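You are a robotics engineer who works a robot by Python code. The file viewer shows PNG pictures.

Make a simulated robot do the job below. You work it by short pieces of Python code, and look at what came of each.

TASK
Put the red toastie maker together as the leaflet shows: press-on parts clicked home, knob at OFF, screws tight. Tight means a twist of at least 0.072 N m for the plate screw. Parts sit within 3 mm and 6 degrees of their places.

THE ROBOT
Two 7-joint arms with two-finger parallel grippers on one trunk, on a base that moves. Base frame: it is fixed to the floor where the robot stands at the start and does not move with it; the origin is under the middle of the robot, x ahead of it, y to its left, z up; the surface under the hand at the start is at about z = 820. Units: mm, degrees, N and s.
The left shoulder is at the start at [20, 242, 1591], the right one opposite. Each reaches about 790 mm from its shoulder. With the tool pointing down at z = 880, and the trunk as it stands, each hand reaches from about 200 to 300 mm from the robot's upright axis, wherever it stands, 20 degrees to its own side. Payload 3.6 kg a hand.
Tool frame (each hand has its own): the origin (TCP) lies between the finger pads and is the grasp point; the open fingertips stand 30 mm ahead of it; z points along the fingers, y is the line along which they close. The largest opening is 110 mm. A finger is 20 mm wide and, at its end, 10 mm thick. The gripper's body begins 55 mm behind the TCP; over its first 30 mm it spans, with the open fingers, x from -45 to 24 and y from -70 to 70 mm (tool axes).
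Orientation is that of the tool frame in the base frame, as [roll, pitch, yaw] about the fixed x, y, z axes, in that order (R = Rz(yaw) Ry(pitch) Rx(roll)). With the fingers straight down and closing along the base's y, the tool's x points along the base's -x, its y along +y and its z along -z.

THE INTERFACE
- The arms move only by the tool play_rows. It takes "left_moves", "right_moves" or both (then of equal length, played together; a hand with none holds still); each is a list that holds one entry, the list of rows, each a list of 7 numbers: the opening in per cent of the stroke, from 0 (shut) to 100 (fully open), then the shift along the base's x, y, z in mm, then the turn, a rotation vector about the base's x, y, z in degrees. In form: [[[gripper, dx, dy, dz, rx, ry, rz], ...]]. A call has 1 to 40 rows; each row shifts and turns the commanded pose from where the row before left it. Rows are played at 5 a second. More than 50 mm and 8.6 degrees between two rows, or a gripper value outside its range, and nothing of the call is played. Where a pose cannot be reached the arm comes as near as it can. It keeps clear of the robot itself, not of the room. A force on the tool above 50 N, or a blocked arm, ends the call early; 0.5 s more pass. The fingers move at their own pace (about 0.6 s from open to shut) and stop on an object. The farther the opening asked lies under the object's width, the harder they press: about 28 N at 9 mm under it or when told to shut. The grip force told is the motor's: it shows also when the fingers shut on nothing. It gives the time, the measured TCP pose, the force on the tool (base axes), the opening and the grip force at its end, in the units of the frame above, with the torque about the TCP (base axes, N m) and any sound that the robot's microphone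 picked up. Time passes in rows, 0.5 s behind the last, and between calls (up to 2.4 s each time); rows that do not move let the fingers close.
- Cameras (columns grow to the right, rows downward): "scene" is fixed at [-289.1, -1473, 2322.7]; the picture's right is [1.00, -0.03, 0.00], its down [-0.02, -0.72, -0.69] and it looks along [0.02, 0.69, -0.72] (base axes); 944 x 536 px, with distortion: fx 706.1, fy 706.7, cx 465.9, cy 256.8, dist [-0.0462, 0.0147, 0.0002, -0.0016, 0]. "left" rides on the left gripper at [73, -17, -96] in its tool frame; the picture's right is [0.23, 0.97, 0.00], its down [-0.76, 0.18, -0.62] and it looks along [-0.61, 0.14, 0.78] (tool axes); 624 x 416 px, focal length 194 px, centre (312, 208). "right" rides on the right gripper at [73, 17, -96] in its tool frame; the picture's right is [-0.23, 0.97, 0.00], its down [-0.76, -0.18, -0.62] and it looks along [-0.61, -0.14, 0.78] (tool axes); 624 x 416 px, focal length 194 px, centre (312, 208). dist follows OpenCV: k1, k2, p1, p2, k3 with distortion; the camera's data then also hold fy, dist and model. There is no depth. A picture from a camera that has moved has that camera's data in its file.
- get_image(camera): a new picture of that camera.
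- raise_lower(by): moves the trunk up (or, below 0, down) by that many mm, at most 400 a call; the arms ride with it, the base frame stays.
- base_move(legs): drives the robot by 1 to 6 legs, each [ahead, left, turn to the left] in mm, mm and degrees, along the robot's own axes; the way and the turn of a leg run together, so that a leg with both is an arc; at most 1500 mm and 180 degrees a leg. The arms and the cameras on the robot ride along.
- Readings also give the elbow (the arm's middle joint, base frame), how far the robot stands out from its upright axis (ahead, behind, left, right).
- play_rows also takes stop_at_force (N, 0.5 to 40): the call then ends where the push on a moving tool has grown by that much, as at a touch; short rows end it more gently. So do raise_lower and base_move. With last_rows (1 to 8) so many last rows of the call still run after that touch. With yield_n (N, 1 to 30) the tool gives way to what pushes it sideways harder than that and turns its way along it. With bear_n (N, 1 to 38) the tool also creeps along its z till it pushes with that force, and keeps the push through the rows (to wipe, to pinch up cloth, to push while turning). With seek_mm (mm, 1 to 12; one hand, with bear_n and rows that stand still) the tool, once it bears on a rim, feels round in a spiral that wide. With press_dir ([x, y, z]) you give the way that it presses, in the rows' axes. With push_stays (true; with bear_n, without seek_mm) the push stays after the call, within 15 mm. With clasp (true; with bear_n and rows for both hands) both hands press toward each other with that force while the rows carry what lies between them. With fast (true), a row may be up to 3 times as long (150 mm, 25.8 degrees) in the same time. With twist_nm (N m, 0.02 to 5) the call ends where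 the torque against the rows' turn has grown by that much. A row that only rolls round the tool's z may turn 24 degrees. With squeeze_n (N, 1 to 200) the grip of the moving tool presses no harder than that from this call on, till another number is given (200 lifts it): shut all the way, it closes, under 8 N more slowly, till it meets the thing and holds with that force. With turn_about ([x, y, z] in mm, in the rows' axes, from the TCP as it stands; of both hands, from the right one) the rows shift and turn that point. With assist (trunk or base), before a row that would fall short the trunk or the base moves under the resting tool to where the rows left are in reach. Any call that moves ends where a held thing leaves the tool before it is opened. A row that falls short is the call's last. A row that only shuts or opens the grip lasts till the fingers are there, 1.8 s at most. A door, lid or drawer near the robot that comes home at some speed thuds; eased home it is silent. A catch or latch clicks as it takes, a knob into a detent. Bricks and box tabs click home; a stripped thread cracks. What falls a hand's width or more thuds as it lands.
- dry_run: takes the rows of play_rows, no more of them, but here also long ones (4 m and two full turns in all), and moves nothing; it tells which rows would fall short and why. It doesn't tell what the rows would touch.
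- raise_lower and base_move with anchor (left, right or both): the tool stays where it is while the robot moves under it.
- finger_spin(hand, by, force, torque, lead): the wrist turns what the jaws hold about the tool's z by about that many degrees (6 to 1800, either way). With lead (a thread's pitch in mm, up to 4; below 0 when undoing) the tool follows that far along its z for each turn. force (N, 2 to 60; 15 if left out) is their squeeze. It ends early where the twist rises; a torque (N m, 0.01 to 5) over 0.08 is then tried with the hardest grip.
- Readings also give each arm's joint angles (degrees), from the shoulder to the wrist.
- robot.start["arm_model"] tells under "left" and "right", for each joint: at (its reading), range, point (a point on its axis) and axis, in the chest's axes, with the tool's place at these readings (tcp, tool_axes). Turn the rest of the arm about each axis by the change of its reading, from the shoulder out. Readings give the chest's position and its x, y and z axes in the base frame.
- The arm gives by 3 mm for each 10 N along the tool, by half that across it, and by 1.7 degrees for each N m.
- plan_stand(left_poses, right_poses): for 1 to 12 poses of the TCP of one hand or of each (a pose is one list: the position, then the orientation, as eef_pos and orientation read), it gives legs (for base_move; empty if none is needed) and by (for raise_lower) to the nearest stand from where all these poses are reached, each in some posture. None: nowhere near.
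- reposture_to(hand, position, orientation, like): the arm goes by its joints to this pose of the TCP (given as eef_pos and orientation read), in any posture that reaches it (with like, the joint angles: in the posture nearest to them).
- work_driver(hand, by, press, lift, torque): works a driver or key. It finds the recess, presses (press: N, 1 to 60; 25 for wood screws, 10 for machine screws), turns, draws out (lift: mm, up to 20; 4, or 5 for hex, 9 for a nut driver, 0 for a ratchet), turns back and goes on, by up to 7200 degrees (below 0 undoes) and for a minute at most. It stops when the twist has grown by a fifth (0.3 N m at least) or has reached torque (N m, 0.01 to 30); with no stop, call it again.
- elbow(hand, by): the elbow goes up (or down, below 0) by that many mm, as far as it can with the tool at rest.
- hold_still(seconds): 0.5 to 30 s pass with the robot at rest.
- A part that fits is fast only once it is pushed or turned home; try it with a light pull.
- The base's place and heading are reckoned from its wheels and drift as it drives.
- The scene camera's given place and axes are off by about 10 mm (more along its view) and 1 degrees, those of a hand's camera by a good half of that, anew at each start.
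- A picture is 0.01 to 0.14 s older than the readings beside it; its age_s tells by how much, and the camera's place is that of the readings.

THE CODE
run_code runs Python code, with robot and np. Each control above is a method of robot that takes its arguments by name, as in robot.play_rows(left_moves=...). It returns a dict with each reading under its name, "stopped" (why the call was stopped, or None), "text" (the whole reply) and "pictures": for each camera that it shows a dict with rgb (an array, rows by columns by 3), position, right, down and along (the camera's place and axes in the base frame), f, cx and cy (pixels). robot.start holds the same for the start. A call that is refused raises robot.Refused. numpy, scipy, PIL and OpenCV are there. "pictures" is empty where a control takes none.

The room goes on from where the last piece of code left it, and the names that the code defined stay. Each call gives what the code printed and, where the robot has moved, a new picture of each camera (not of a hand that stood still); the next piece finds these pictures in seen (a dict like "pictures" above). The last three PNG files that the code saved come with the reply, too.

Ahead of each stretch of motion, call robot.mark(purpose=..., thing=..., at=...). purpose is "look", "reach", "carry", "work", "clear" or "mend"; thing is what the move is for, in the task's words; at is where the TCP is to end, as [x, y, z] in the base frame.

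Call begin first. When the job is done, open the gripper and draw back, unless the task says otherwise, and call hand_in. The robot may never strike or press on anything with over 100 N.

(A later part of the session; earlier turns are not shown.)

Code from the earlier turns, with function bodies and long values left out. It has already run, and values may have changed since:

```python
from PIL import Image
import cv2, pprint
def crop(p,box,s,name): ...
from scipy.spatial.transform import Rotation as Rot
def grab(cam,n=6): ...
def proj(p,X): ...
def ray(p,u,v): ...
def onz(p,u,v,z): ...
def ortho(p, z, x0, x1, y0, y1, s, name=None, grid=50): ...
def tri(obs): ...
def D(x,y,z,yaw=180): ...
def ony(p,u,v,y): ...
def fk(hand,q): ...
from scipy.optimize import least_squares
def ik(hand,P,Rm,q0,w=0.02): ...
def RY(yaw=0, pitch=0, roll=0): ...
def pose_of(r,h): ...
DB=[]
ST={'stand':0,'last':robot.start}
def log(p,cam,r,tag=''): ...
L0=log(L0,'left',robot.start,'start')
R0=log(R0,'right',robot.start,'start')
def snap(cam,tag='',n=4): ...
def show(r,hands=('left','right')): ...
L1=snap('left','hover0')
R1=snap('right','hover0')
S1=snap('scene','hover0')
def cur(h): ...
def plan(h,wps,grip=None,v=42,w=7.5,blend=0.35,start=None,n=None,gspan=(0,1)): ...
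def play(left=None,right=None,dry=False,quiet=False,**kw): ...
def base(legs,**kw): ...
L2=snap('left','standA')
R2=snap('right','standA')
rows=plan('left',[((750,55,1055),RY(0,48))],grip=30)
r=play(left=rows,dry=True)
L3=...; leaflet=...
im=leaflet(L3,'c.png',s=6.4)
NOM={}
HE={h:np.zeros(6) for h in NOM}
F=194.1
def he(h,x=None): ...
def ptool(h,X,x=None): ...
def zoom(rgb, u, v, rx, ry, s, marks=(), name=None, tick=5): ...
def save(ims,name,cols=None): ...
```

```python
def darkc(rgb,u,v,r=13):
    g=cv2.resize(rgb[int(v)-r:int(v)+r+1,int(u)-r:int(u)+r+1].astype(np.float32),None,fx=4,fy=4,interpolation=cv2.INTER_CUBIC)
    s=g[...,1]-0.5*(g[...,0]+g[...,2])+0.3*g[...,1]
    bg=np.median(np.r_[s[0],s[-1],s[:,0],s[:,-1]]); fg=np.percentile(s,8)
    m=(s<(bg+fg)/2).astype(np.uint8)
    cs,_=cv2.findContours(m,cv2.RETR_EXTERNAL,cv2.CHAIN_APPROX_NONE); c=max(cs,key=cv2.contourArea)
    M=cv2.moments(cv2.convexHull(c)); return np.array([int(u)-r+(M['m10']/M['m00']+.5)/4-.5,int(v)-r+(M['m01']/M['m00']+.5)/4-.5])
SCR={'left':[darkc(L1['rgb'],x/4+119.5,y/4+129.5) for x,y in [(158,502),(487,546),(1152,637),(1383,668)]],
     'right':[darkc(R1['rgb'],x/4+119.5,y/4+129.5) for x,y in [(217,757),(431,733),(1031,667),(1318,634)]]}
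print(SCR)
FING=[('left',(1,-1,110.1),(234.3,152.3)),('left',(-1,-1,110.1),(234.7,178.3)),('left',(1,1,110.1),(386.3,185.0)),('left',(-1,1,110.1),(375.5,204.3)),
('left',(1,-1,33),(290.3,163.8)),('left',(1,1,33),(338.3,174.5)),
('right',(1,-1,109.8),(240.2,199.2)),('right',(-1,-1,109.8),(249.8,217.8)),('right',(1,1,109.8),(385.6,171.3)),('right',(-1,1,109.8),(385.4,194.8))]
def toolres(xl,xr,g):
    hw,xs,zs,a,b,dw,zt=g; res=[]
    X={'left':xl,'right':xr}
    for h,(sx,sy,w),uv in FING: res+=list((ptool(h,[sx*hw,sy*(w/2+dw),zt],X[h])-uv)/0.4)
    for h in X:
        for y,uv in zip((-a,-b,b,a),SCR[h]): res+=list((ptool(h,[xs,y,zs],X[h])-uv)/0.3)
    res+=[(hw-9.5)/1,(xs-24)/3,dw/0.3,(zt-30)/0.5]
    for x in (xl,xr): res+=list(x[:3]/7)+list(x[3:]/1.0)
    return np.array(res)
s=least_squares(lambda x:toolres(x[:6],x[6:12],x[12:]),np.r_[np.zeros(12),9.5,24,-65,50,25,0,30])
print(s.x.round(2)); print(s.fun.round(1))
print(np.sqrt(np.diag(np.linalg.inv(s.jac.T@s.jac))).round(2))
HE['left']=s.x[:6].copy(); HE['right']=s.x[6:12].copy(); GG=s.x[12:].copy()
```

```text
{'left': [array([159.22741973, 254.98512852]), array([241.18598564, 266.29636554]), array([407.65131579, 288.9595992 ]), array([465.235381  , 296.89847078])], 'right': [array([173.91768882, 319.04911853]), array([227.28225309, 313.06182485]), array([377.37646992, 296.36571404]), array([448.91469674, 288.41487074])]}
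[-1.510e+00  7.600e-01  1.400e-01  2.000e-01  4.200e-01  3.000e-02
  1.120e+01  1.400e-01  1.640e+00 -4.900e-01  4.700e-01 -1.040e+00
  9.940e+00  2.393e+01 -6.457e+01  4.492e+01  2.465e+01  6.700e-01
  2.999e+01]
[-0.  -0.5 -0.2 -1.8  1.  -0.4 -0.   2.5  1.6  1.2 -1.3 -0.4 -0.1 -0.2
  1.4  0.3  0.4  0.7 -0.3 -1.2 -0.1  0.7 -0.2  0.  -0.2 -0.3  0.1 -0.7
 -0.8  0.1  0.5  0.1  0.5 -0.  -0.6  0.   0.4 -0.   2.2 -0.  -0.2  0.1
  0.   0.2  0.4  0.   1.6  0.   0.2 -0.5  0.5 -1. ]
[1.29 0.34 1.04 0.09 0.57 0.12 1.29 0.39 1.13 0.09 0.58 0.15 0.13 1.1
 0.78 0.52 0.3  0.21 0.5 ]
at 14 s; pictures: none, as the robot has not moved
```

```python
from scipy.sparse import lil_matrix
SO={}   # stand offsets: dx,dy,dz,yaw  (world = Rz(yaw)*(read-c)+c+d)
CC=np.array([450.,-100,850])
def fuse(e):
    h=e['cam']; Rc=np.stack([e['right'],e['down'],e['along']],1)
    R2=Rc@NOM[h][1].T
    Rm=Rot.from_matrix([e['R'],R2]).mean().as_matrix()
    P2=e['position']-Rm@NOM[h][0]
    e['Pf']=(e['P']+P2)/2; e['Rf']=Rm; e.setdefault('dp',np.zeros(6))
def s2w(P,R,so):
    Rz=Rot.from_euler('z',so[3],degrees=True).as_matrix()
    return Rz@(P-CC)+CC+so[:3], Rz@R
def w2s(P,R=None,stand=None):
    so=SO.get(ST['stand'] if stand is None else stand,np.zeros(4))
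    Rz=Rot.from_euler('z',-so[3],degrees=True).as_matrix()
    p=Rz@(np.asarray(P,float)-CC-so[:3])+CC
    return p if R is None else (p,Rz@R)
def tool(e,dp=None,so=None):
    if 'Pf' not in e: fuse(e)
    dp=e['dp'] if dp is None else dp; so=SO.get(e['stand'],np.zeros(4)) if so is None else so
    return s2w(e['Pf']+dp[:3],Rot.from_rotvec(dp[3:],degrees=True).as_matrix()@e['Rf'],so)
def cam(e,x=None,dp=None,so=None):
    P,R=tool(e,dp,so); c,Rc=he(e['cam'],x); Rw=R@Rc
    return dict(position=P+R@c,right=Rw[:,0],down=Rw[:,1],along=Rw[:,2],f=F,cx=312.,cy=208.,rgb=e['rgb'])
def gmask(e):
    if 'mask' in e: return e['mask']
    h=e['cam']; m=np.full((416,624),255,np.uint8); w=e['w']/2
    def hull(pts): cv2.fillConvexPoly(m,cv2.convexHull(ptool(h,np.array(pts,float)).astype(np.int32)),0)
    for s in(-1,1):
        hull([(x,s*y,z) for x in(-12,12) for y in(w-2,w+13) for z in(32,-55)])
        hull([(x,s*y,z) for x in(-12,12) for y in(w-2,w+20) for z in(3,-55)])
        hull([(x,s*y,z) for x in(-14,20) for y in(w-2,w+30) for z in(-45,-60)])
    a=ptool(h,np.array([[24,-75,-55],[24,75,-55]])); 
    cv2.fillConvexPoly(m,np.array([a[0]-[0,5],a[1]-[0,5],[624,a[1][1]+40],[624,416],[0,416],[0,a[0][1]+40]],np.int32),0)
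    e['mask']=m; return m
def gray(e):
    if 'g' not in e: 
        a=e['rgb'].astype(np.float32); e['g']=(0.4*a[...,0]+0.45*a[...,1]+0.15*a[...,2])
    return e['g']
def patch(e,c,X,n,res,ax=None):
    k=(np.arange(2*n+1)-n)*res; A,B=np.meshgrid(k,k,indexing='ij')
    ax=np.eye(3)[:2] if ax is None else ax
    uv=proj(c,X+A[...,None]*ax[0]+B[...,None]*ax[1]).astype(np.float32)
    return cv2.remap(gray(e),uv[...,0],uv[...,1],cv2.INTER_CUBIC), cv2.remap(gmask(e),uv[...,0],uv[...,1],cv2.INTER_NEAREST)
def gsd(c,X):
    u=proj(c,np.array([X,X+[1,0,0],X+[0,1,0]])); J=np.stack([u[1]-u[0],u[2]-u[0]],1); return 1/np.linalg.svd(J)[1].min()
def match(e0,c0,e1,c1,X,sr,n=9):
    if (X-c1['position'])@c1['along']<30: return None
    g0,g1=gsd(c0,X),gsd(c1,X)
    if max(g0,g1)/min(g0,g1)>3: return None
    res=max(g0,g1)*0.5; m=int(np.ceil(sr/res))+1
    a,ma=patch(e0,c0,X,n,res); b,mb=patch(e1,c1,X,n+m,res)
    if ma.min()==0 or mb[m:-m,m:-m].min()==0: return None
    a=cv2.GaussianBlur(a,(0,0),1.0); b=cv2.GaussianBlur(b,(0,0),1.0)
    C=cv2.matchTemplate(b,a,cv2.TM_CCOEFF_NORMED); i,j=np.unravel_index(C.argmax(),C.shape)
    if i in(0,2*m) or j in(0,2*m): return None
    g=np.array([C[i+1,j]-C[i-1,j],C[i,j+1]-C[i,j-1]])/2
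    hxy=(C[i+1,j+1]-C[i+1,j-1]-C[i-1,j+1]+C[i-1,j-1])/4
    Hh=np.array([[C[i+1,j]+C[i-1,j]-2*C[i,j],hxy],[hxy,C[i,j+1]+C[i,j-1]-2*C[i,j]]])
    if np.linalg.eigvalsh(Hh).max()>-0.012: return None
    d=np.array([i-m,j-m])-np.linalg.solve(Hh,g)
    return proj(c1,X+np.r_[d*res,0]),C[i,j]
def tracks(refs,ims,zs=(822,845,868),sr=8,nmax=250,thr=0.9,tol=1.5,keep=None):
    out=[]; C={e['id']:cam(e) for e in list(ims)+list(refs)}
    for e0 in refs:
        c0=C[e0['id']]
        pts=cv2.goodFeaturesToTrack(cv2.GaussianBlur(gray(e0),(0,0),0.8),nmax,0.01,5,mask=cv2.erode(gmask(e0),np.ones((9,9),np.uint8)),blockSize=5)
        for u,v in pts[:,0]:
            if ray(c0,u,v)[2]>-0.3: continue
            best=None
            for z in zs:
                X=onz(c0,u,v,z)
                if z>100 and not(285<X[0]<760 and -1000<X[1]<800): continue
                if keep is not None and not keep(X): continue
                o=[];sc=0
                for e in ims:
                    if e is e0: continue
                    m=match(e0,c0,e,C[e['id']],X,sr)
                    if m is not None and m[1]>thr: o.append((e['id'],m[0])); sc+=m[1]-thr+0.03
                if o and (best is None or sc>best[0]): best=(sc,o)
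            if best:
                o=[(e0['id'],np.array([u,v],float))]+best[1]
                while len(o)>=2:
                    X,rs=tri([(C[i],*uv) for i,uv in o]); er=np.linalg.norm(rs,axis=1)
                    if er.max()<tol:
                        if 812<X[2]<930 or abs(X[2])<100: out.append([X,o])
                        break
                    o.pop(1+int(er[1:].argmax()))
    return out
import time
t=time.time(); ims=[L0,R0,L1,R1,L2,R2]
TR=tracks(ims,ims,tol=3.5); print(len(TR),np.bincount([len(o) for X,o in TR]),time.time()-t)
def BA(TR,stands_free,fitHE=True,sp=0.55,sa=0.06,verbose=True):
    global GG
    ids=sorted({i for X,o in TR for i,_ in o}); ni=len(ids); ns=len(stands_free)
    ob={i:[] for i in ids}
    for k,(X,o) in enumerate(TR):
        for i,uv in o: ob[i].append((k,*uv))
    ob={i:np.array(v) for i,v in ob.items()}
    X=np.array([t[0] for t in TR],float)
    x=np.r_[HE['left'],HE['right'],GG,np.concatenate([SO.get(s,np.zeros(4)) for s in stands_free]+[np.zeros(0)]),np.concatenate([DB[i].get('dp',np.zeros(6)) for i in ids])]
    x0=x.copy(); o2=19+4*ns
    def camx(x,k):
        e=DB[ids[k]]; so=x[19+4*stands_free.index(e['stand']):][:4] if e['stand'] in stands_free else None
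        return cam(e,x[:6] if e['cam']=='left' else x[6:12],x[o2+6*k:o2+6*k+6],so)
    def prior(x):
        a=toolres(x[:6],x[6:12],x[12:19]) if fitHE else (x[:19]-x0[:19])/1e-3
        return np.r_[a,(x[19:o2].reshape(-1,4)/[15,15,0.7,1.5]).ravel(),(x[o2:].reshape(-1,6)/[sp,sp,sp,sa,sa,sa]).ravel()]
    n=len(x)
    for it in range(8):
        U=np.zeros((n,n));gu=np.zeros(n);V=np.tile(np.eye(3)*1e-5,(len(X),1,1));gv=np.zeros((len(X),3));W=np.zeros((len(X),n,3));errs={}
        for k,i in enumerate(ids):
            e=DB[i]; kk=ob[i][:,0].astype(int); c=camx(x,k); u0=proj(c,X[kk]); r=u0-ob[i][:,1:]
            er=np.linalg.norm(r,axis=1); errs[i]=er; sg=0.3; w=1/sg/np.sqrt(1+(er/(0.5 if it>2 else 1.5))**2)
            cols=list(range(6) if e['cam']=='left' else range(6,12))+list(range(o2+6*k,o2+6*k+6))
            if e['stand'] in stands_free: a=19+4*stands_free.index(e['stand']); cols+=list(range(a,a+4))
            J=[]
            for a in cols:
                y=x.copy(); y[a]+=1e-3; J.append((proj(camx(y,k),X[kk])-u0)/1e-3)
            J=np.stack(J,-1)*w[:,None,None]
            JX=np.stack([(proj(c,X[kk]+d*1e-3)-u0)/1e-3 for d in np.eye(3)],-1)*w[:,None,None]; r=r*w[:,None]
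            U[np.ix_(cols,cols)]+=np.einsum('nia,nib->ab',J,J); gu[cols]+=np.einsum('nia,ni->a',J,r)
            np.add.at(V,kk,np.einsum('nia,nib->nab',JX,JX)); np.add.at(gv,kk,np.einsum('nia,ni->na',JX,r))
            W[np.ix_(kk,cols)]+=np.einsum('nia,nib->nab',J,JX)
        r0=prior(x); Jp=np.stack([(prior(x+d*1e-4)-r0)/1e-4 for d in np.eye(n)],1)
        U+=Jp.T@Jp; gu+=Jp.T@r0
        Vi=np.linalg.inv(V); WV=W@Vi
        S=U-np.einsum('nak,nbk->ab',WV,W,optimize=True); dx=-np.linalg.solve(S,gu-np.einsum('nak,nk->a',WV,gv))
        X=X-np.einsum('nab,nb->na',Vi,gv+np.einsum('nak,a->nk',W,dx)); x=x+dx
    sd=np.sqrt(np.diag(np.linalg.inv(S)))
    if fitHE: HE['left']=x[:6].copy();HE['right']=x[6:12].copy();GG=x[12:19].copy()
    for j,s in enumerate(stands_free): SO[s]=x[19+4*j:23+4*j].copy()
    for k,i in enumerate(ids): DB[i]['dp']=x[o2+6*k:o2+6*k+6].copy()
    for k in range(len(TR)): TR[k][0]=X[k]
    if verbose:
        np.set_printoptions(suppress=True,linewidth=200)
        print('L',x[:6].round(2),sd[:6].round(2));print('R',x[6:12].round(2),sd[6:12].round(2));print('G',x[12:19].round(2))
        for s in stands_free: print('stand',s,SO[s].round(2))
        for i in ids[-8:]: print(i,DB[i]['cam'],len(errs[i]),np.median(errs[i]).round(2),DB[i]['dp'].round(2))
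BA(TR,[1])
TR=tracks(ims,ims,sr=6,tol=1.0); print(len(TR),np.bincount([len(o) for X,o in TR]))
BA(TR,[1])
```

```text
530 [  0   0 191 190  80  56  13] 22.868990898132324
L [-1.3   0.41  0.22  0.15  0.34 -0.1 ] [0.56 0.16 0.78 0.05 0.21 0.06]
R [11.48  0.78  1.88 -0.42  0.3  -0.73] [0.58 0.18 0.8  0.05 0.21 0.06]
G [  9.96  23.6  -64.23  45.43  24.94   0.7   29.99]
stand 1 [-0.52 -0.76  0.2   0.1 ]
1 left 318 0.11 [-0.1  -0.02  0.56 -0.01  0.   -0.01]
2 right 313 0.12 [ 0.25  0.51  0.24  0.01 -0.01 -0.02]
3 left 217 0.1 [-0.08  0.03  0.07 -0.03  0.02  0.06]
4 right 266 0.11 [-0.07 -0.52 -0.99 -0.03  0.04 -0.04]
6 left 279 0.11 [-0.28 -0.41 -0.32 -0.   -0.02 -0.01]
7 right 237 0.09 [ 0.28  0.41  0.44  0.06 -0.03 -0.  ]
507 [  0   0 206 196  76  29]
L [-1.34  0.39  0.18  0.15  0.36 -0.11] [0.56 0.16 0.78 0.05 0.21 0.06]
R [11.51  0.77  1.87 -0.42  0.29 -0.75] [0.58 0.18 0.8  0.05 0.21 0.07]
G [  9.96  23.55 -64.23  45.46  24.96   0.7   29.99]
stand 1 [-0.46 -0.73  0.19  0.1 ]
1 left 297 0.1 [-0.06  0.02  0.59 -0.02 -0.01 -0.01]
2 right 272 0.11 [ 0.2   0.51  0.2   0.02 -0.   -0.02]
3 left 201 0.09 [-0.02 -0.01  0.11 -0.03  0.02  0.06]
4 right 233 0.1 [-0.11 -0.52 -1.02 -0.03  0.03 -0.03]
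6 left 239 0.1 [-0.23 -0.43 -0.24 -0.   -0.   -0.01]
7 right 207 0.08 [ 0.23  0.43  0.36  0.05 -0.04 -0.  ]
at 14 s; pictures: none, as the robot has not moved
```

```python
def view(e,X,rx,ry=None,s=None,marks=(),name=None,px=420):
    """zoom on world point X; marks = world polylines/points"""
    c=cam(e); u,v=proj(c,X); ry=ry or rx; s=s or max(2,int(px/(2*rx)))
    im=zoom(e['rgb'],u,v,rx,ry,s,[(proj(c,np.array(m,float)),col) for m,col in marks],tick=5 if rx<40 else 10)
    cv2.putText(im,'#%d'%e['id'],(im.shape[1]-40,im.shape[0]-8),0,0.5,(255,255,255),1)
    if name: Image.fromarray(im).save(name)
    return im
im=ortho(cam(L0),820,280,760,-520,320,2,grid=50)
done=[]
for X,o in sorted(TR,key=lambda t:-len(t[1])):
    if len(o)>=3 and X[2]>100:
        Y=onz(cam(L0),*proj(cam(L0),X),820)
        p=(int((320-Y[1])*2),int((760-Y[0])*2))
        if all(abs(p[0]-q[0])>30 or abs(p[1]-q[1])>12 for q in done):
            done.append(p); cv2.circle(im,p,2,(0,255,255),-1); cv2.putText(im,'%.0f'%X[2],(p[0]+3,p[1]+4),0,0.4,(0,255,255),1)
Image.fromarray(im).save('a.png')
save([view(e,np.array([322,-335,835.]),22) for e in (R0,R1,R2,L2)]+[view(e,np.array([333,-188,855.]),22) for e in (R1,R2,L1,L2)],'b.png',4)
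```

```text
at 14 s; pictures: a.png, b.png
```

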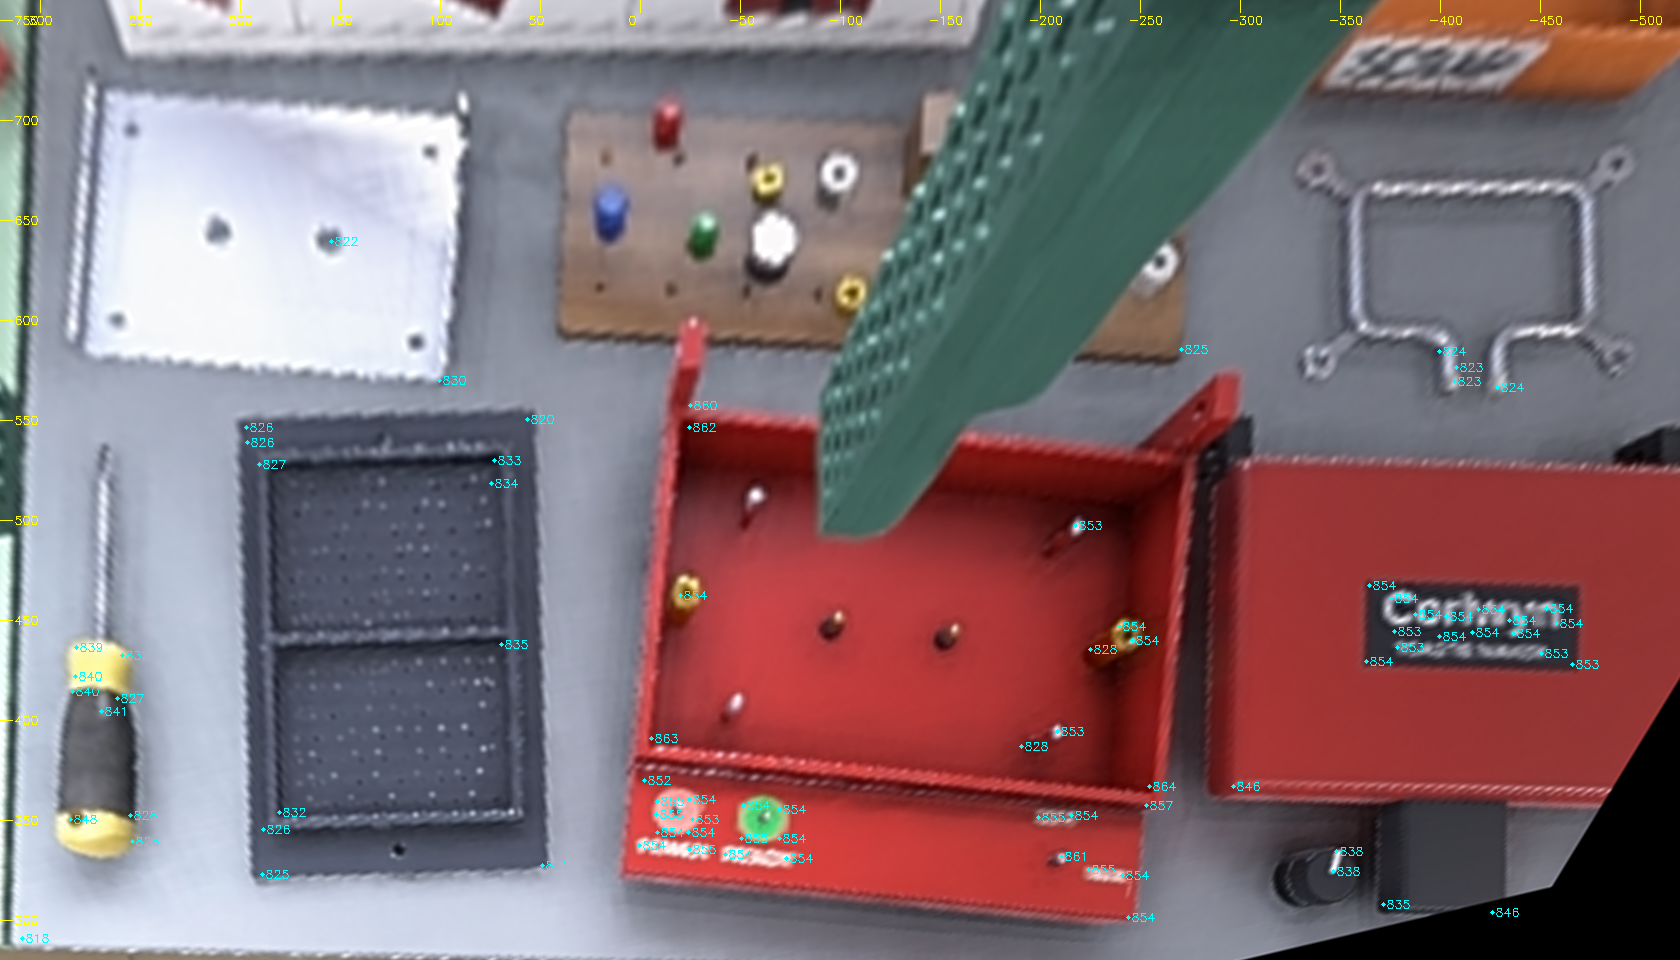

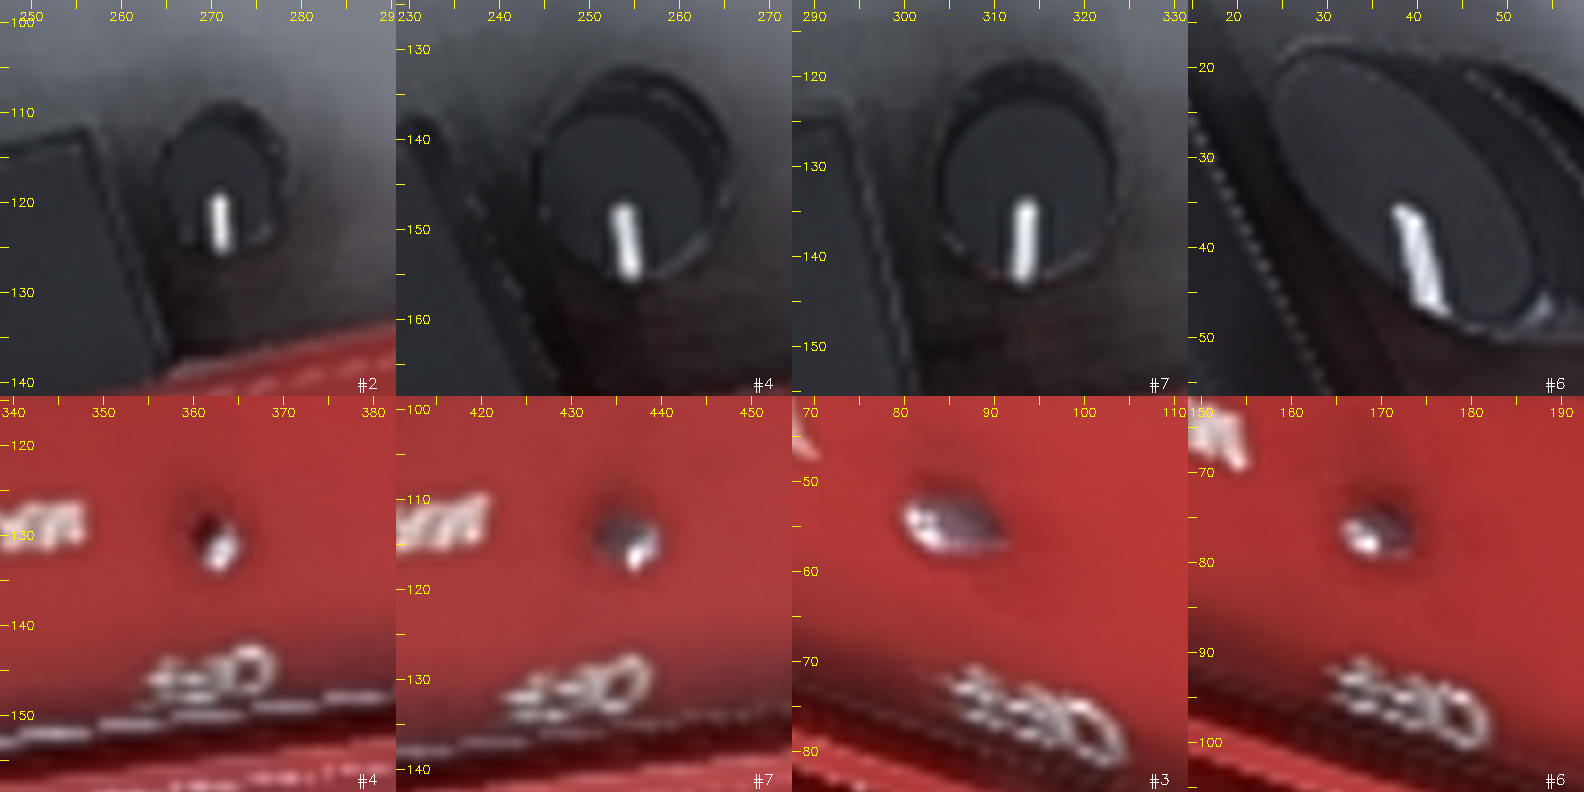

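```python
def top(e,X,rad,s=None,marks=(),px=400,ry=None,tick=5,gain=1.0):
    """rectified view on the horizontal plane through X; up=+x, left=+y"""
    c=cam(e); ry=ry or rad; s=s or px/(2*max(rad,ry)); x1=X[0]+rad; y1=X[1]+ry
    xs=x1-(np.arange(int(2*rad*s))+.5)/s; ys=y1-(np.arange(int(2*ry*s))+.5)/s
    A,B=np.meshgrid(xs,ys,indexing='ij'); uv=proj(c,np.stack([A,B,np.full_like(A,X[2])],-1)).astype(np.float32)
    im=cv2.remap(e['rgb'],uv[...,0],uv[...,1],cv2.INTER_CUBIC)
    if gain!=1: im=(255*(im/255.)**(1/gain)).astype(np.uint8)
    for a in np.arange(np.ceil((X[0]-rad)/tick)*tick,x1,tick):
        r=int((x1-a)*s); cv2.line(im,(0,r),(6,r),(255,255,0),1)
        if a%(2*tick)==0: cv2.putText(im,'%d'%a,(8,r+4),0,0.4,(255,255,0),1)
    for a in np.arange(np.ceil((X[1]-ry)/tick)*tick,y1,tick):
        r=int((y1-a)*s); cv2.line(im,(r,0),(r,6),(255,255,0),1)
        if a%(2*tick)==0: cv2.putText(im,'%d'%a,(r-14,18),0,0.4,(255,255,0),1)
    for m,col in marks:
        m=np.atleast_2d(np.array(m,float)); C=c['position']; m=C+(m-C)*((X[2]-C[2])/(m[:,2]-C[2]))[:,None]
        p=np.round(np.stack([(y1-m[:,1])*s-.5,(x1-m[:,0])*s-.5],1)*16).astype(np.int32)
        if len(p)==1: cv2.circle(im,tuple(int(a) for a in p[0]),24,col,-1,cv2.LINE_AA,4)
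        else: cv2.polylines(im,[p],False,col,1,cv2.LINE_AA,4)
    cv2.putText(im,'#%d z%.0f'%(e['id'],X[2]),(im.shape[1]-85,im.shape[0]-6),0,0.45,(255,255,255),1)
    return im
def circ(X,r,ax=None):
    t=np.linspace(0,2*np.pi,49)[:,None]; ax=np.eye(3)[:2] if ax is None else ax
    return np.array(X,float)+r*(np.cos(t)*ax[0]+np.sin(t)*ax[1])
CY=(0,255,255);YE=(255,255,0);MG=(255,0,255)
save([top(e,[322,-338,838],32,gain=1.8,px=520) for e in (R1,R2,L2)]+[top(e,[325,-360,846],50,gain=1.8,px=520) for e in (R0,R1,R2)],'a.png',3)
save([top(e,[345,-105,854],45,ry=135,px=1600,tick=5) for e in (R1,L2)],'b.png',1)
```

```text
at 14 s; pictures: a.png, b.png
```

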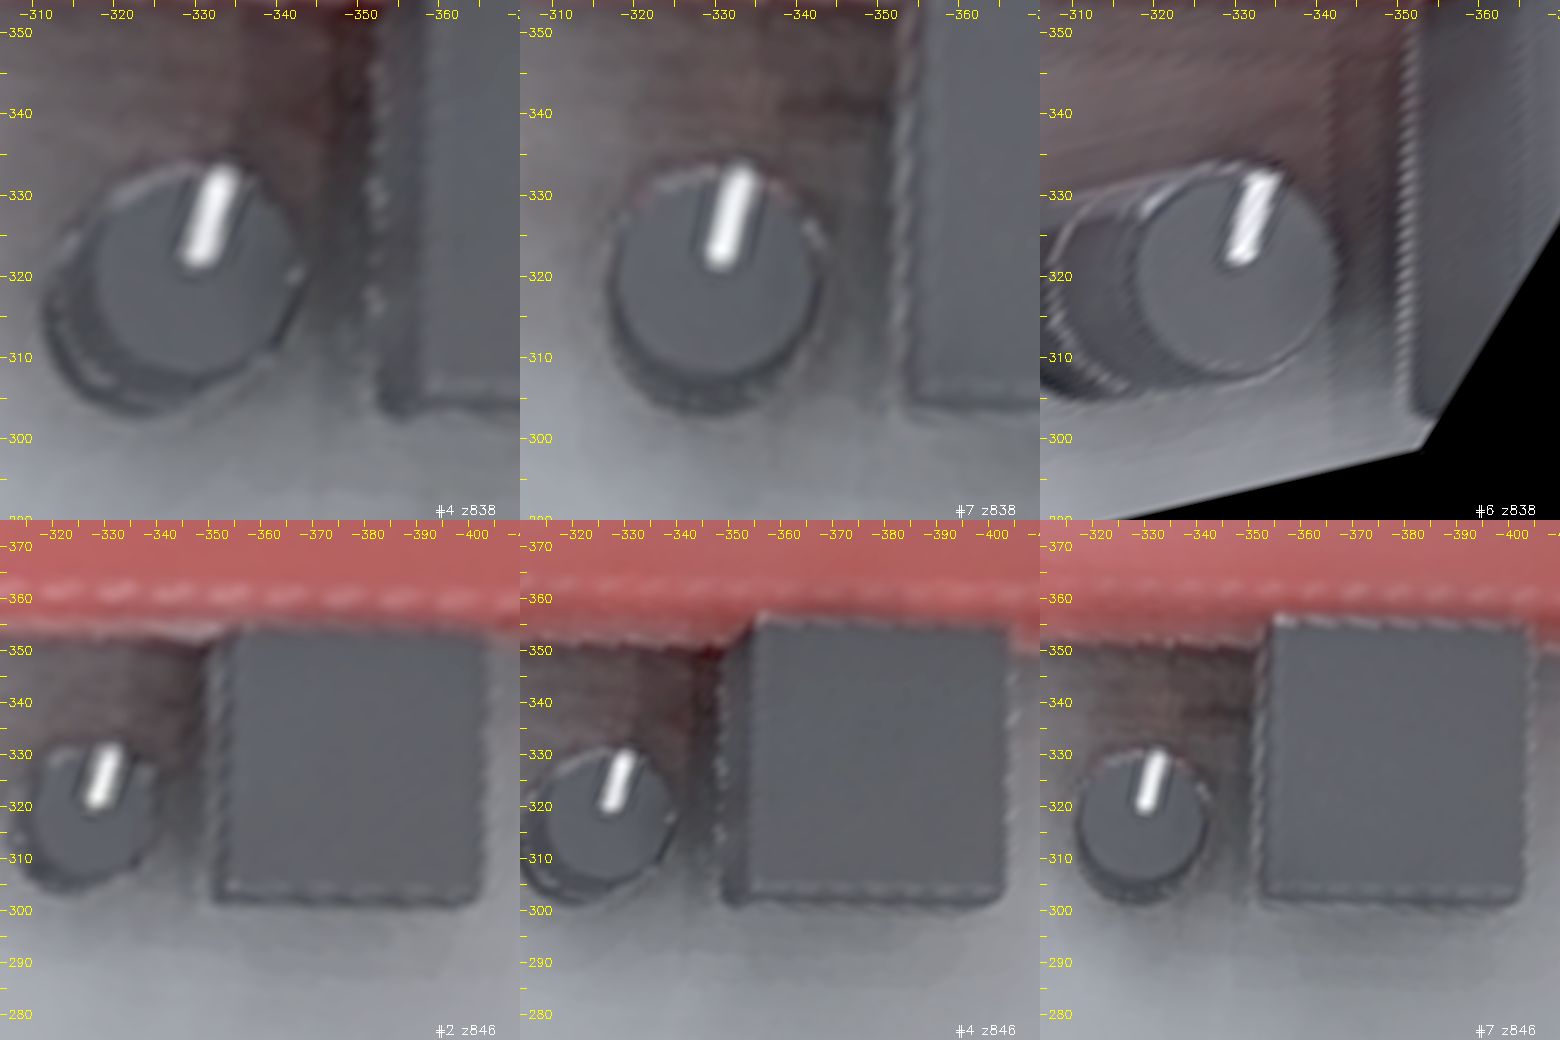

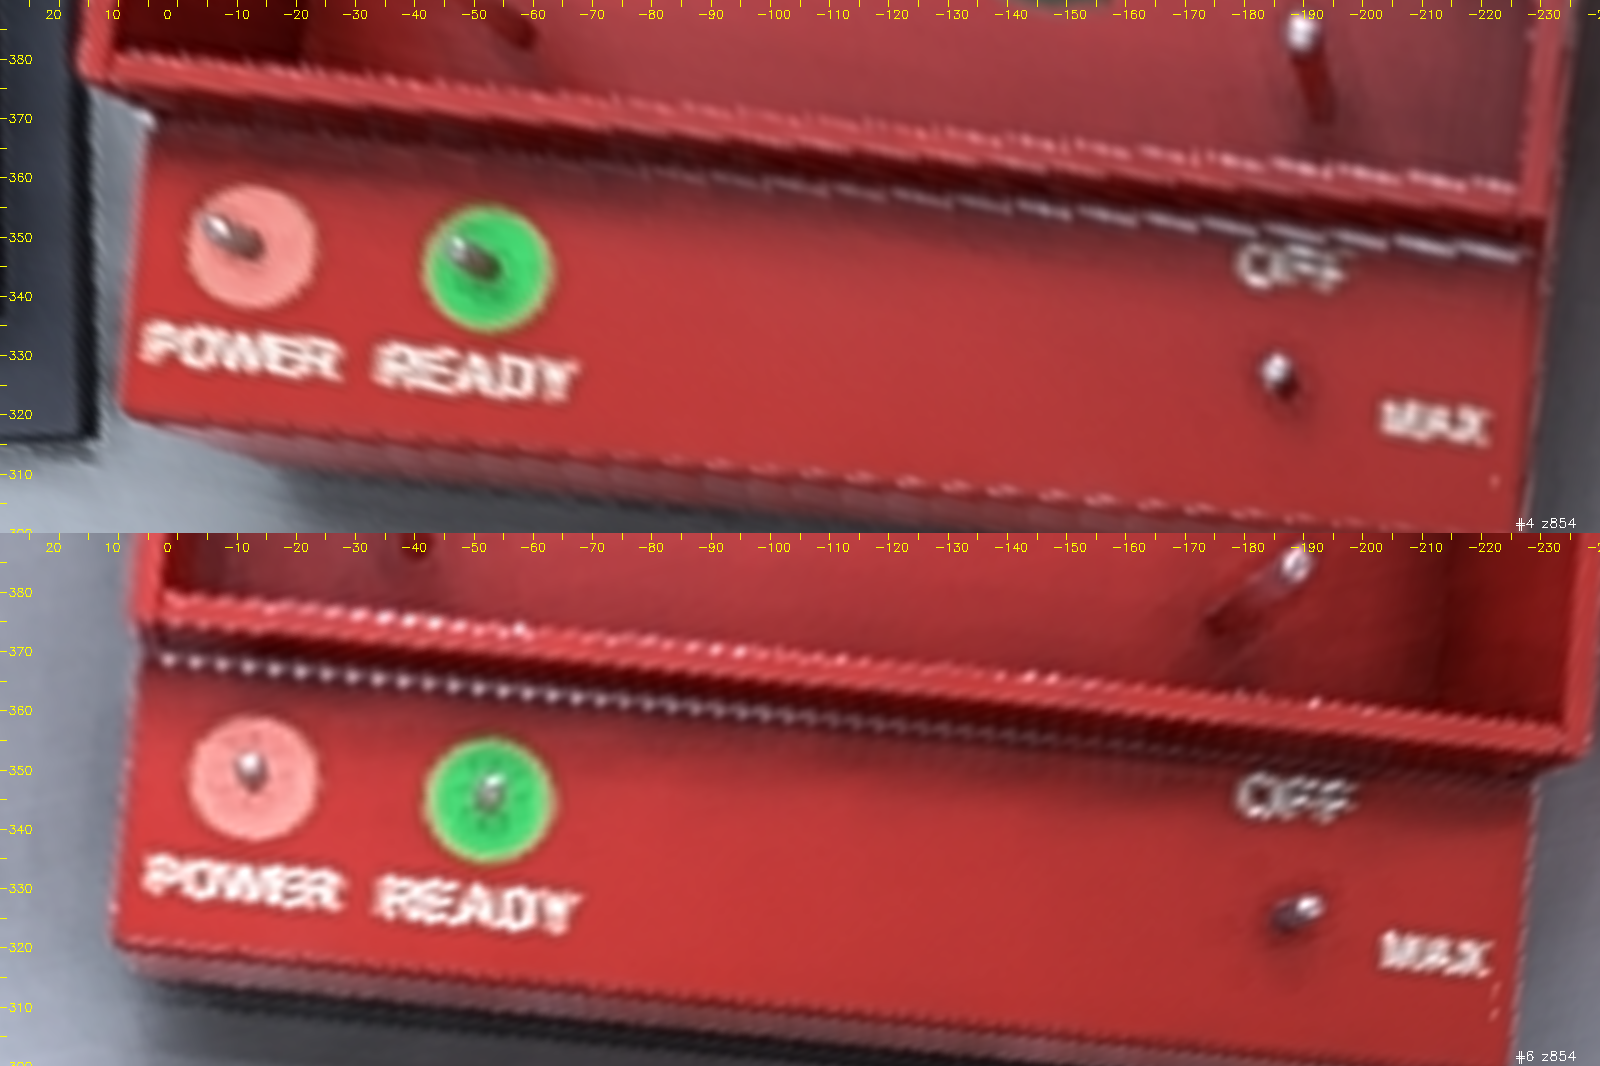

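```python
EST={}
def cur(h):
    """best estimate of the tool pose in map coordinates"""
    if h in EST and EST[h][0]==ST.get('n'+h,0) and EST[h][1]['stand']==ST['stand']: return tool(EST[h][1])
    P,R=pose_of(ST['last'],h); return s2w(P,R,SO.get(ST['stand'],np.zeros(4)))
_play=play
def play(left=None,right=None,dry=False,**kw):
    Rz=Rot.from_euler('z',-SO.get(ST['stand'],np.zeros(4))[3],degrees=True).as_matrix()
    cv=lambda rows: None if rows is None else [[r[0]]+[float(a) for a in Rz@r[1:4]]+[float(a) for a in Rz@r[4:7]] for r in rows]
    r=_play(cv(left),cv(right),dry=dry,**kw)
    if not dry:
        for h,x in (('left',left),('right',right)):
            if x is not None: ST['n'+h]=ST.get('n'+h,0)+1
    return r
def base(legs,**kw):
    r=robot.base_move(legs=legs,**kw); SO[ST['stand']+1]=SO.get(ST['stand'],np.zeros(4)).copy(); ST['stand']+=1; return show(r)
def go(left=None,right=None,purpose=None,thing=None,at=None,**kw):
    r=play(left,right,dry=True,) if not kw.pop('nodry',False) else {'text':'every row'}
    if 'every row' not in r['text']: raise RuntimeError('not in reach')
    if purpose: robot.mark(purpose=purpose,thing=thing,at=[float(round(a,1)) for a in at])
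    return play(left,right,**kw)
DEAD=[]  # (x0,x1,y0,y1,from picture id): regions whose older features are gone
def alive(X,o,eid):
    for x0,x1,y0,y1,k in DEAD:
        if x0<X[0]<x1 and y0<X[1]<y1 and X[2]>100 and o[0][0]<k<=eid: return False
    return True
def extend(e,sr=3,tol=None):
    c=cam(e); Cs={}; got=[]
    for t in TR:
        X,o=t
        if any(i==e['id'] for i,_ in o) or not alive(X,o,e['id']): continue
        if (X-c['position'])@c['along']<30: continue
        u,v=proj(c,X)
        if not(6<u<618 and 6<v<410) or gmask(e)[int(v),int(u)]==0: continue
        best=None
        for i,uv in o:
            if i not in Cs: Cs[i]=cam(DB[i])
            a=Cs[i]['position']-X; b=c['position']-X; na,nb=np.linalg.norm(a),np.linalg.norm(b)
            s=np.arccos(np.clip(a@b/na/nb,-1,1))+0.7*abs(np.log(na/nb))
            if best is None or s<best[0]: best=(s,i,uv)
        _,i,uv=best
        m=match(DB[i],Cs[i],e,c,onz(Cs[i],*uv,X[2]),sr if X[2]>100 else sr+3)
        if m is not None and m[1]>0.9: got.append((t,m[0]))
    return got
def pnp(e,got,newstand):
    X=np.array([t[0] for t,_ in got]); U=np.array([u for _,u in got]); so0=SO.get(e['stand'],np.zeros(4))
    def f(x):
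        r=proj(cam(e,dp=x[:6],so=so0+x[6:]),X)-U; er=np.linalg.norm(r,axis=1,keepdims=True)+1e-9
        r=r*np.sqrt(np.log1p((er/0.5)**2))*0.5/er/0.4
        return np.r_[r.ravel(),x[:6]/[.55,.55,.55,.06,.06,.06],x[6:]/(np.array([8,8,.5,1.]) if newstand else 1e-3)]
    s=least_squares(f,np.zeros(10)); e['dp']=s.x[:6]; SO[e['stand']]=so0+s.x[6:]
    return np.linalg.norm(proj(cam(e),X)-U,axis=1)
def look(h,tag='',new=True,full=True,fitHE=True,keep=None):
    e=snap(h,tag); fuse(e); ns=not any(d['stand']==e['stand'] and d.get('used') for d in DB) and e['stand']>1
    got=extend(e,9 if ns else 3)
    if len(got)>=4:
        er=pnp(e,got,ns)
        if ns: got=extend(e,3); er=pnp(e,got,ns)
        for (t,u),r in zip(got,er):
            if r<1.5: t[1].append((e['id'],u))
        e['used']=True
    n0=len(TR)
    if new:
        c=cam(e); k0=max([0]+[d[4] for d in DEAD])
        old=[d for d in DB[:-1] if d['cam']!='scene' and d['tag']!='leaflet']
        old=sorted(old,key=lambda d:np.linalg.norm(cam(d)['position']-c['position'])+(0 if d['id']>=k0 else 80))
        old=[d for d in old if np.linalg.norm(cam(d)['position']-c['position'])>35][:4]
        for X,o in tracks([e],old+[e],zs=(823,840,856),sr=4,nmax=120,tol=0.8,keep=keep):
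            o=[(i,u) for i,u in o if i==e['id'] or alive(X,[(i,u)],e['id'])]
            if len(o)>=2: TR.append([X,o])
    if full: BA(TR,sorted(s for s in {DB[i]['stand'] for X,o in TR for i,_ in o} if s>0),fitHE=fitHE,verbose=False)
    EST[h]=(ST.get('n'+h,0),e); P,R=tool(e)
    print('#%d'%e['id'],h,'matched',len(got),'err',np.median(er).round(2) if len(got)>=4 else None,'new',len(TR)-n0,'P',P.round(2),'rot',Rot.from_matrix(R@RY().T).as_euler('xyz',degrees=True).round(2),'dp',e['dp'].round(2),'so',SO.get(e['stand'],np.zeros(4)).round(2))
    return e
pc=lambda mm: mm/1.1
KNOB=np.array([320.5,-330.2])
EST['right']=(0,R2)
rr=plan('right',[((*KNOB,892),RY(80))],grip=pc(36))
ll=plan('left',[((520,-20,965),RY(-10))],grip=pc(26),n=len(rr))
go(ll,rr,'reach','knob',[*KNOB,892])
eR=look('right','knob hover'); eL=look('left','board hover')
print(HE)
save([top(eR,[322,-338,838],40,gain=1.8,px=600,marks=[(circ([*KNOB,838],13),CY)]),top(eL,[640,-60,835],70,ry=110,px=1000)],'a.png')
```

```text
dry: every row is in reach
t 16.5 stopped: None
  left [519.5, -16.9, 963.6] [179.9, 0.1, 170.2] F [-0.4, 1.2, -0.4] T [0.0, -0.01, 0.04] w 26.8 g 0.0 q [68.4, 13.4, -63.9, 78.4, 104.2, -126.6, 90.6] el [336.8, 206.4, 1112.7]
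  right [321.7, -329.7, 890.7] [179.6, 0.0, -100.1] F [0.1, -0.4, 0.0] T [-0.02, 0.02, -0.01] w 35.9 g 0.1 q [14.7, 41.8, -28.8, 129.1, 98.0, -140.3, 21.9] el [120.5, -524.3, 1009.7]
  > left joints allow a turn about the tool's z of: [270.0, -90.0]
  > right joints allow a turn about the tool's z of: [150.0, -200.0]
  base [-1.5, -80.1, 0.0] chest [36.8, -83.3, 1245.3]
#9 right matched 11 err 0.18 new 4 P [ 320.7  -330.37  891.08] rot [ 0.32  0.03 80.06] dp [-0.36  0.18  0.15  0.    0.   -0.01] so [-0.49 -0.73  0.2   0.09]
#10 left matched 32 err 0.74 new 22 P [519.1  -18.34 964.58] rot [ 0.08 -0.09 -9.8 ] dp [-0.38 -0.43  0.27  0.    0.01  0.04] so [-0.74 -1.06  0.19  0.1 ]
{'left': array([-1.41825325,  0.37762862,  0.5702694 ,  0.14419117,  0.30434454, -0.13597266]), 'right': array([11.39676328,  0.74791555,  2.27046681, -0.41113201,  0.23170159, -0.74956623])}
at 16 s; pictures: scene, right, left, a.png
```

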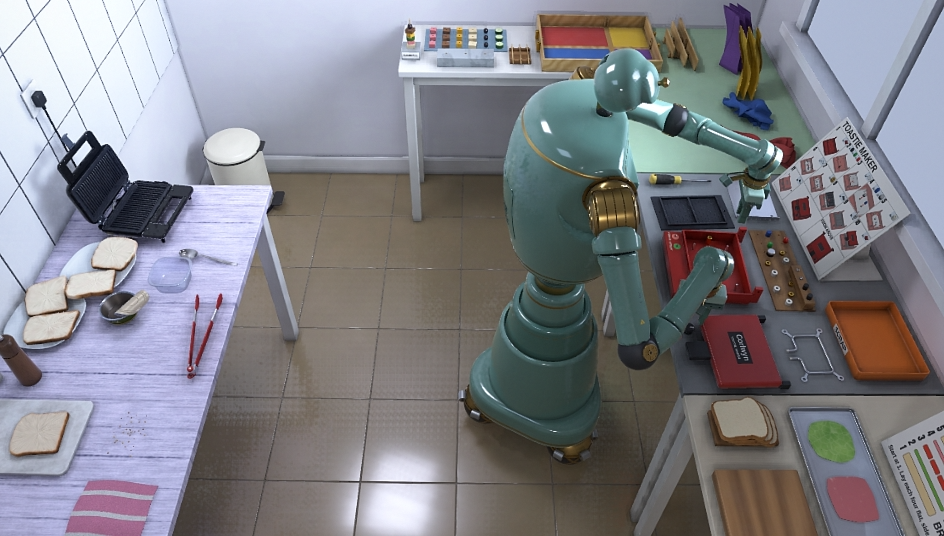

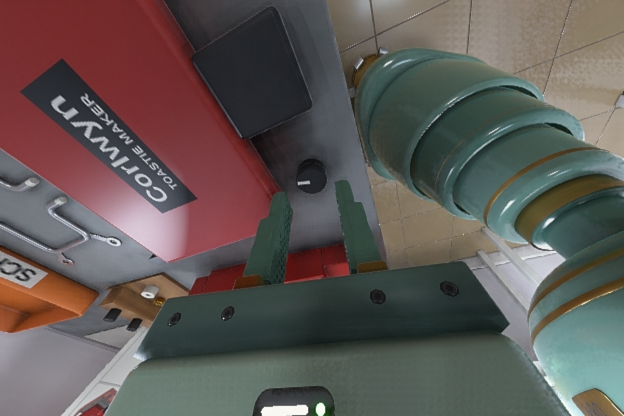

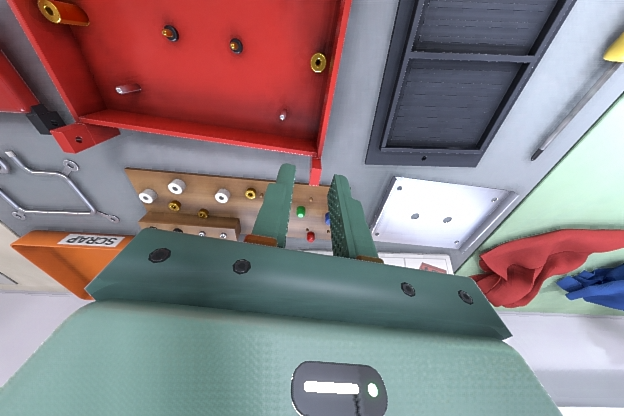

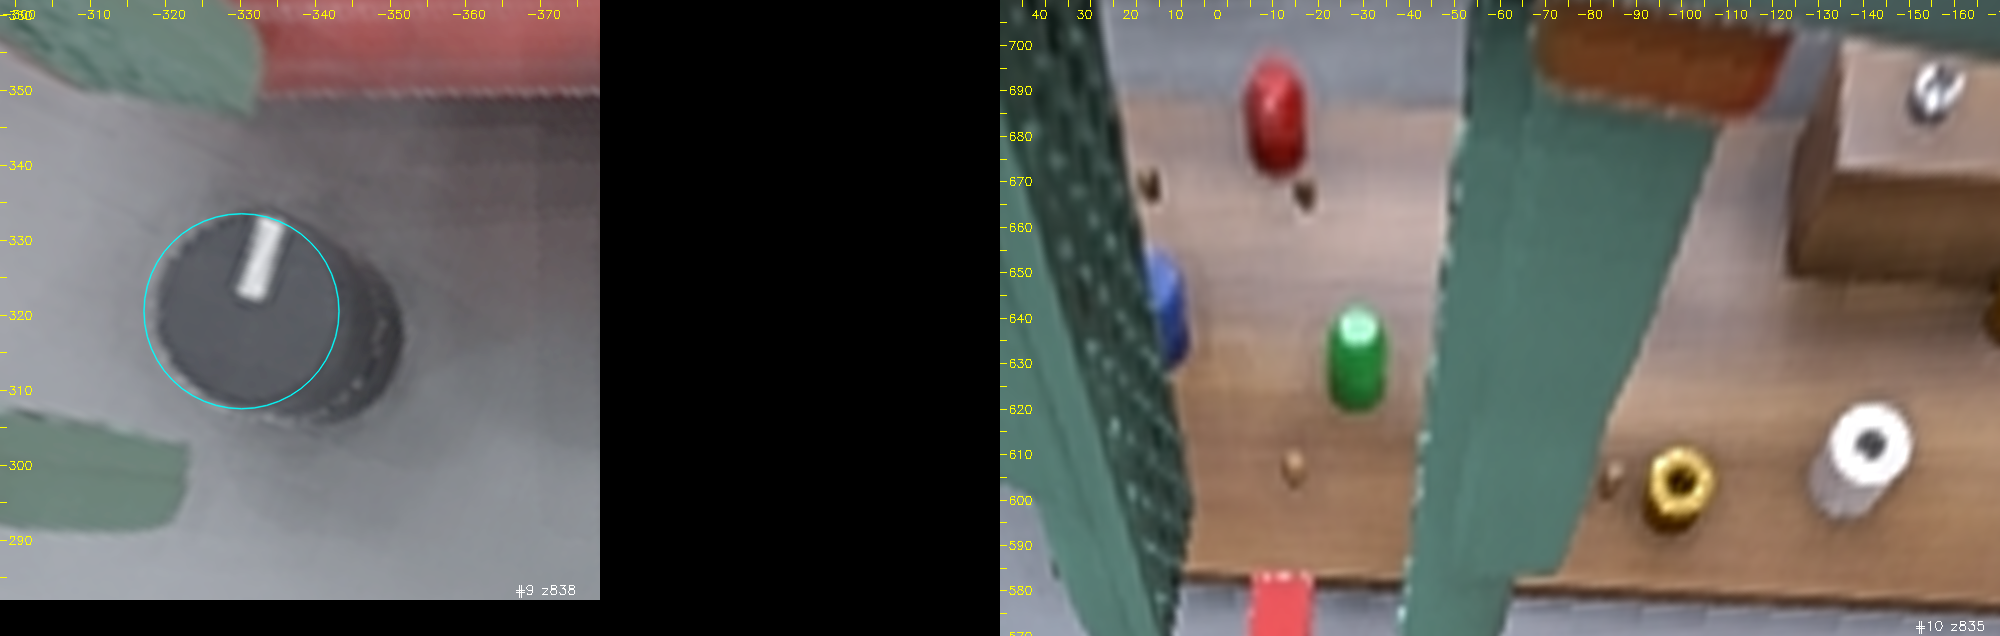

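```python
S2=snap('scene','after knob hover')
print(ST['last']['text'])
save([zoom(S1['rgb'],745,310,90,95,4,tick=10),zoom(S2['rgb'],745,310,90,95,4,tick=10)],'a.png')
save([top(R2,[430,-400,854],160,px=750,tick=10),top(eR,[430,-400,854],160,px=750,tick=10)],'b.png')
```

```text
clock: 16.5
left_eef_pos: [519.5, -16.9, 963.6]
left_orientation: [179.9, 0.1, 170.2]
left_force: [-0.4, 1.2, -0.4]
left_wrist_torque: [0.0, -0.01, 0.04]
left_gripper_width: 26.8
left_grip_force: 0.0
left_joint angles: [68.4, 13.4, -63.9, 78.4, 104.2, -126.6, 90.6]
left_elbow: [336.8, 206.4, 1112.7]
right_eef_pos: [321.7, -329.7, 890.7]
right_orientation: [179.6, 0.0, -100.1]
right_force: [0.1, -0.4, 0.0]
right_wrist_torque: [-0.02, 0.02, -0.01]
right_gripper_width: 35.9
right_grip_force: 0.1
right_joint angles: [14.7, 41.8, -28.8, 129.1, 98.0, -140.3, 21.9]
right_elbow: [120.5, -524.3, 1009.7]
left joints allow a turn about the tool's z of: [270.0, -90.0]
right joints allow a turn about the tool's z of: [150.0, -200.0]
trunk travel left (down, up): [-359.0, 405.0]
robot x, y, heading: [-1.5, -80.1, 0.0]
stands out: [574.0, 270.0, 364.0, 514.0]
chest position: [36.8, -83.3, 1245.3]
chest axes: [[0.9949, -0.0009, -0.1006], [0.0009, 1.0, 0.0], [0.1006, -0.0001, 0.9949]]
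at 16 s; pictures: a.png, b.png
```

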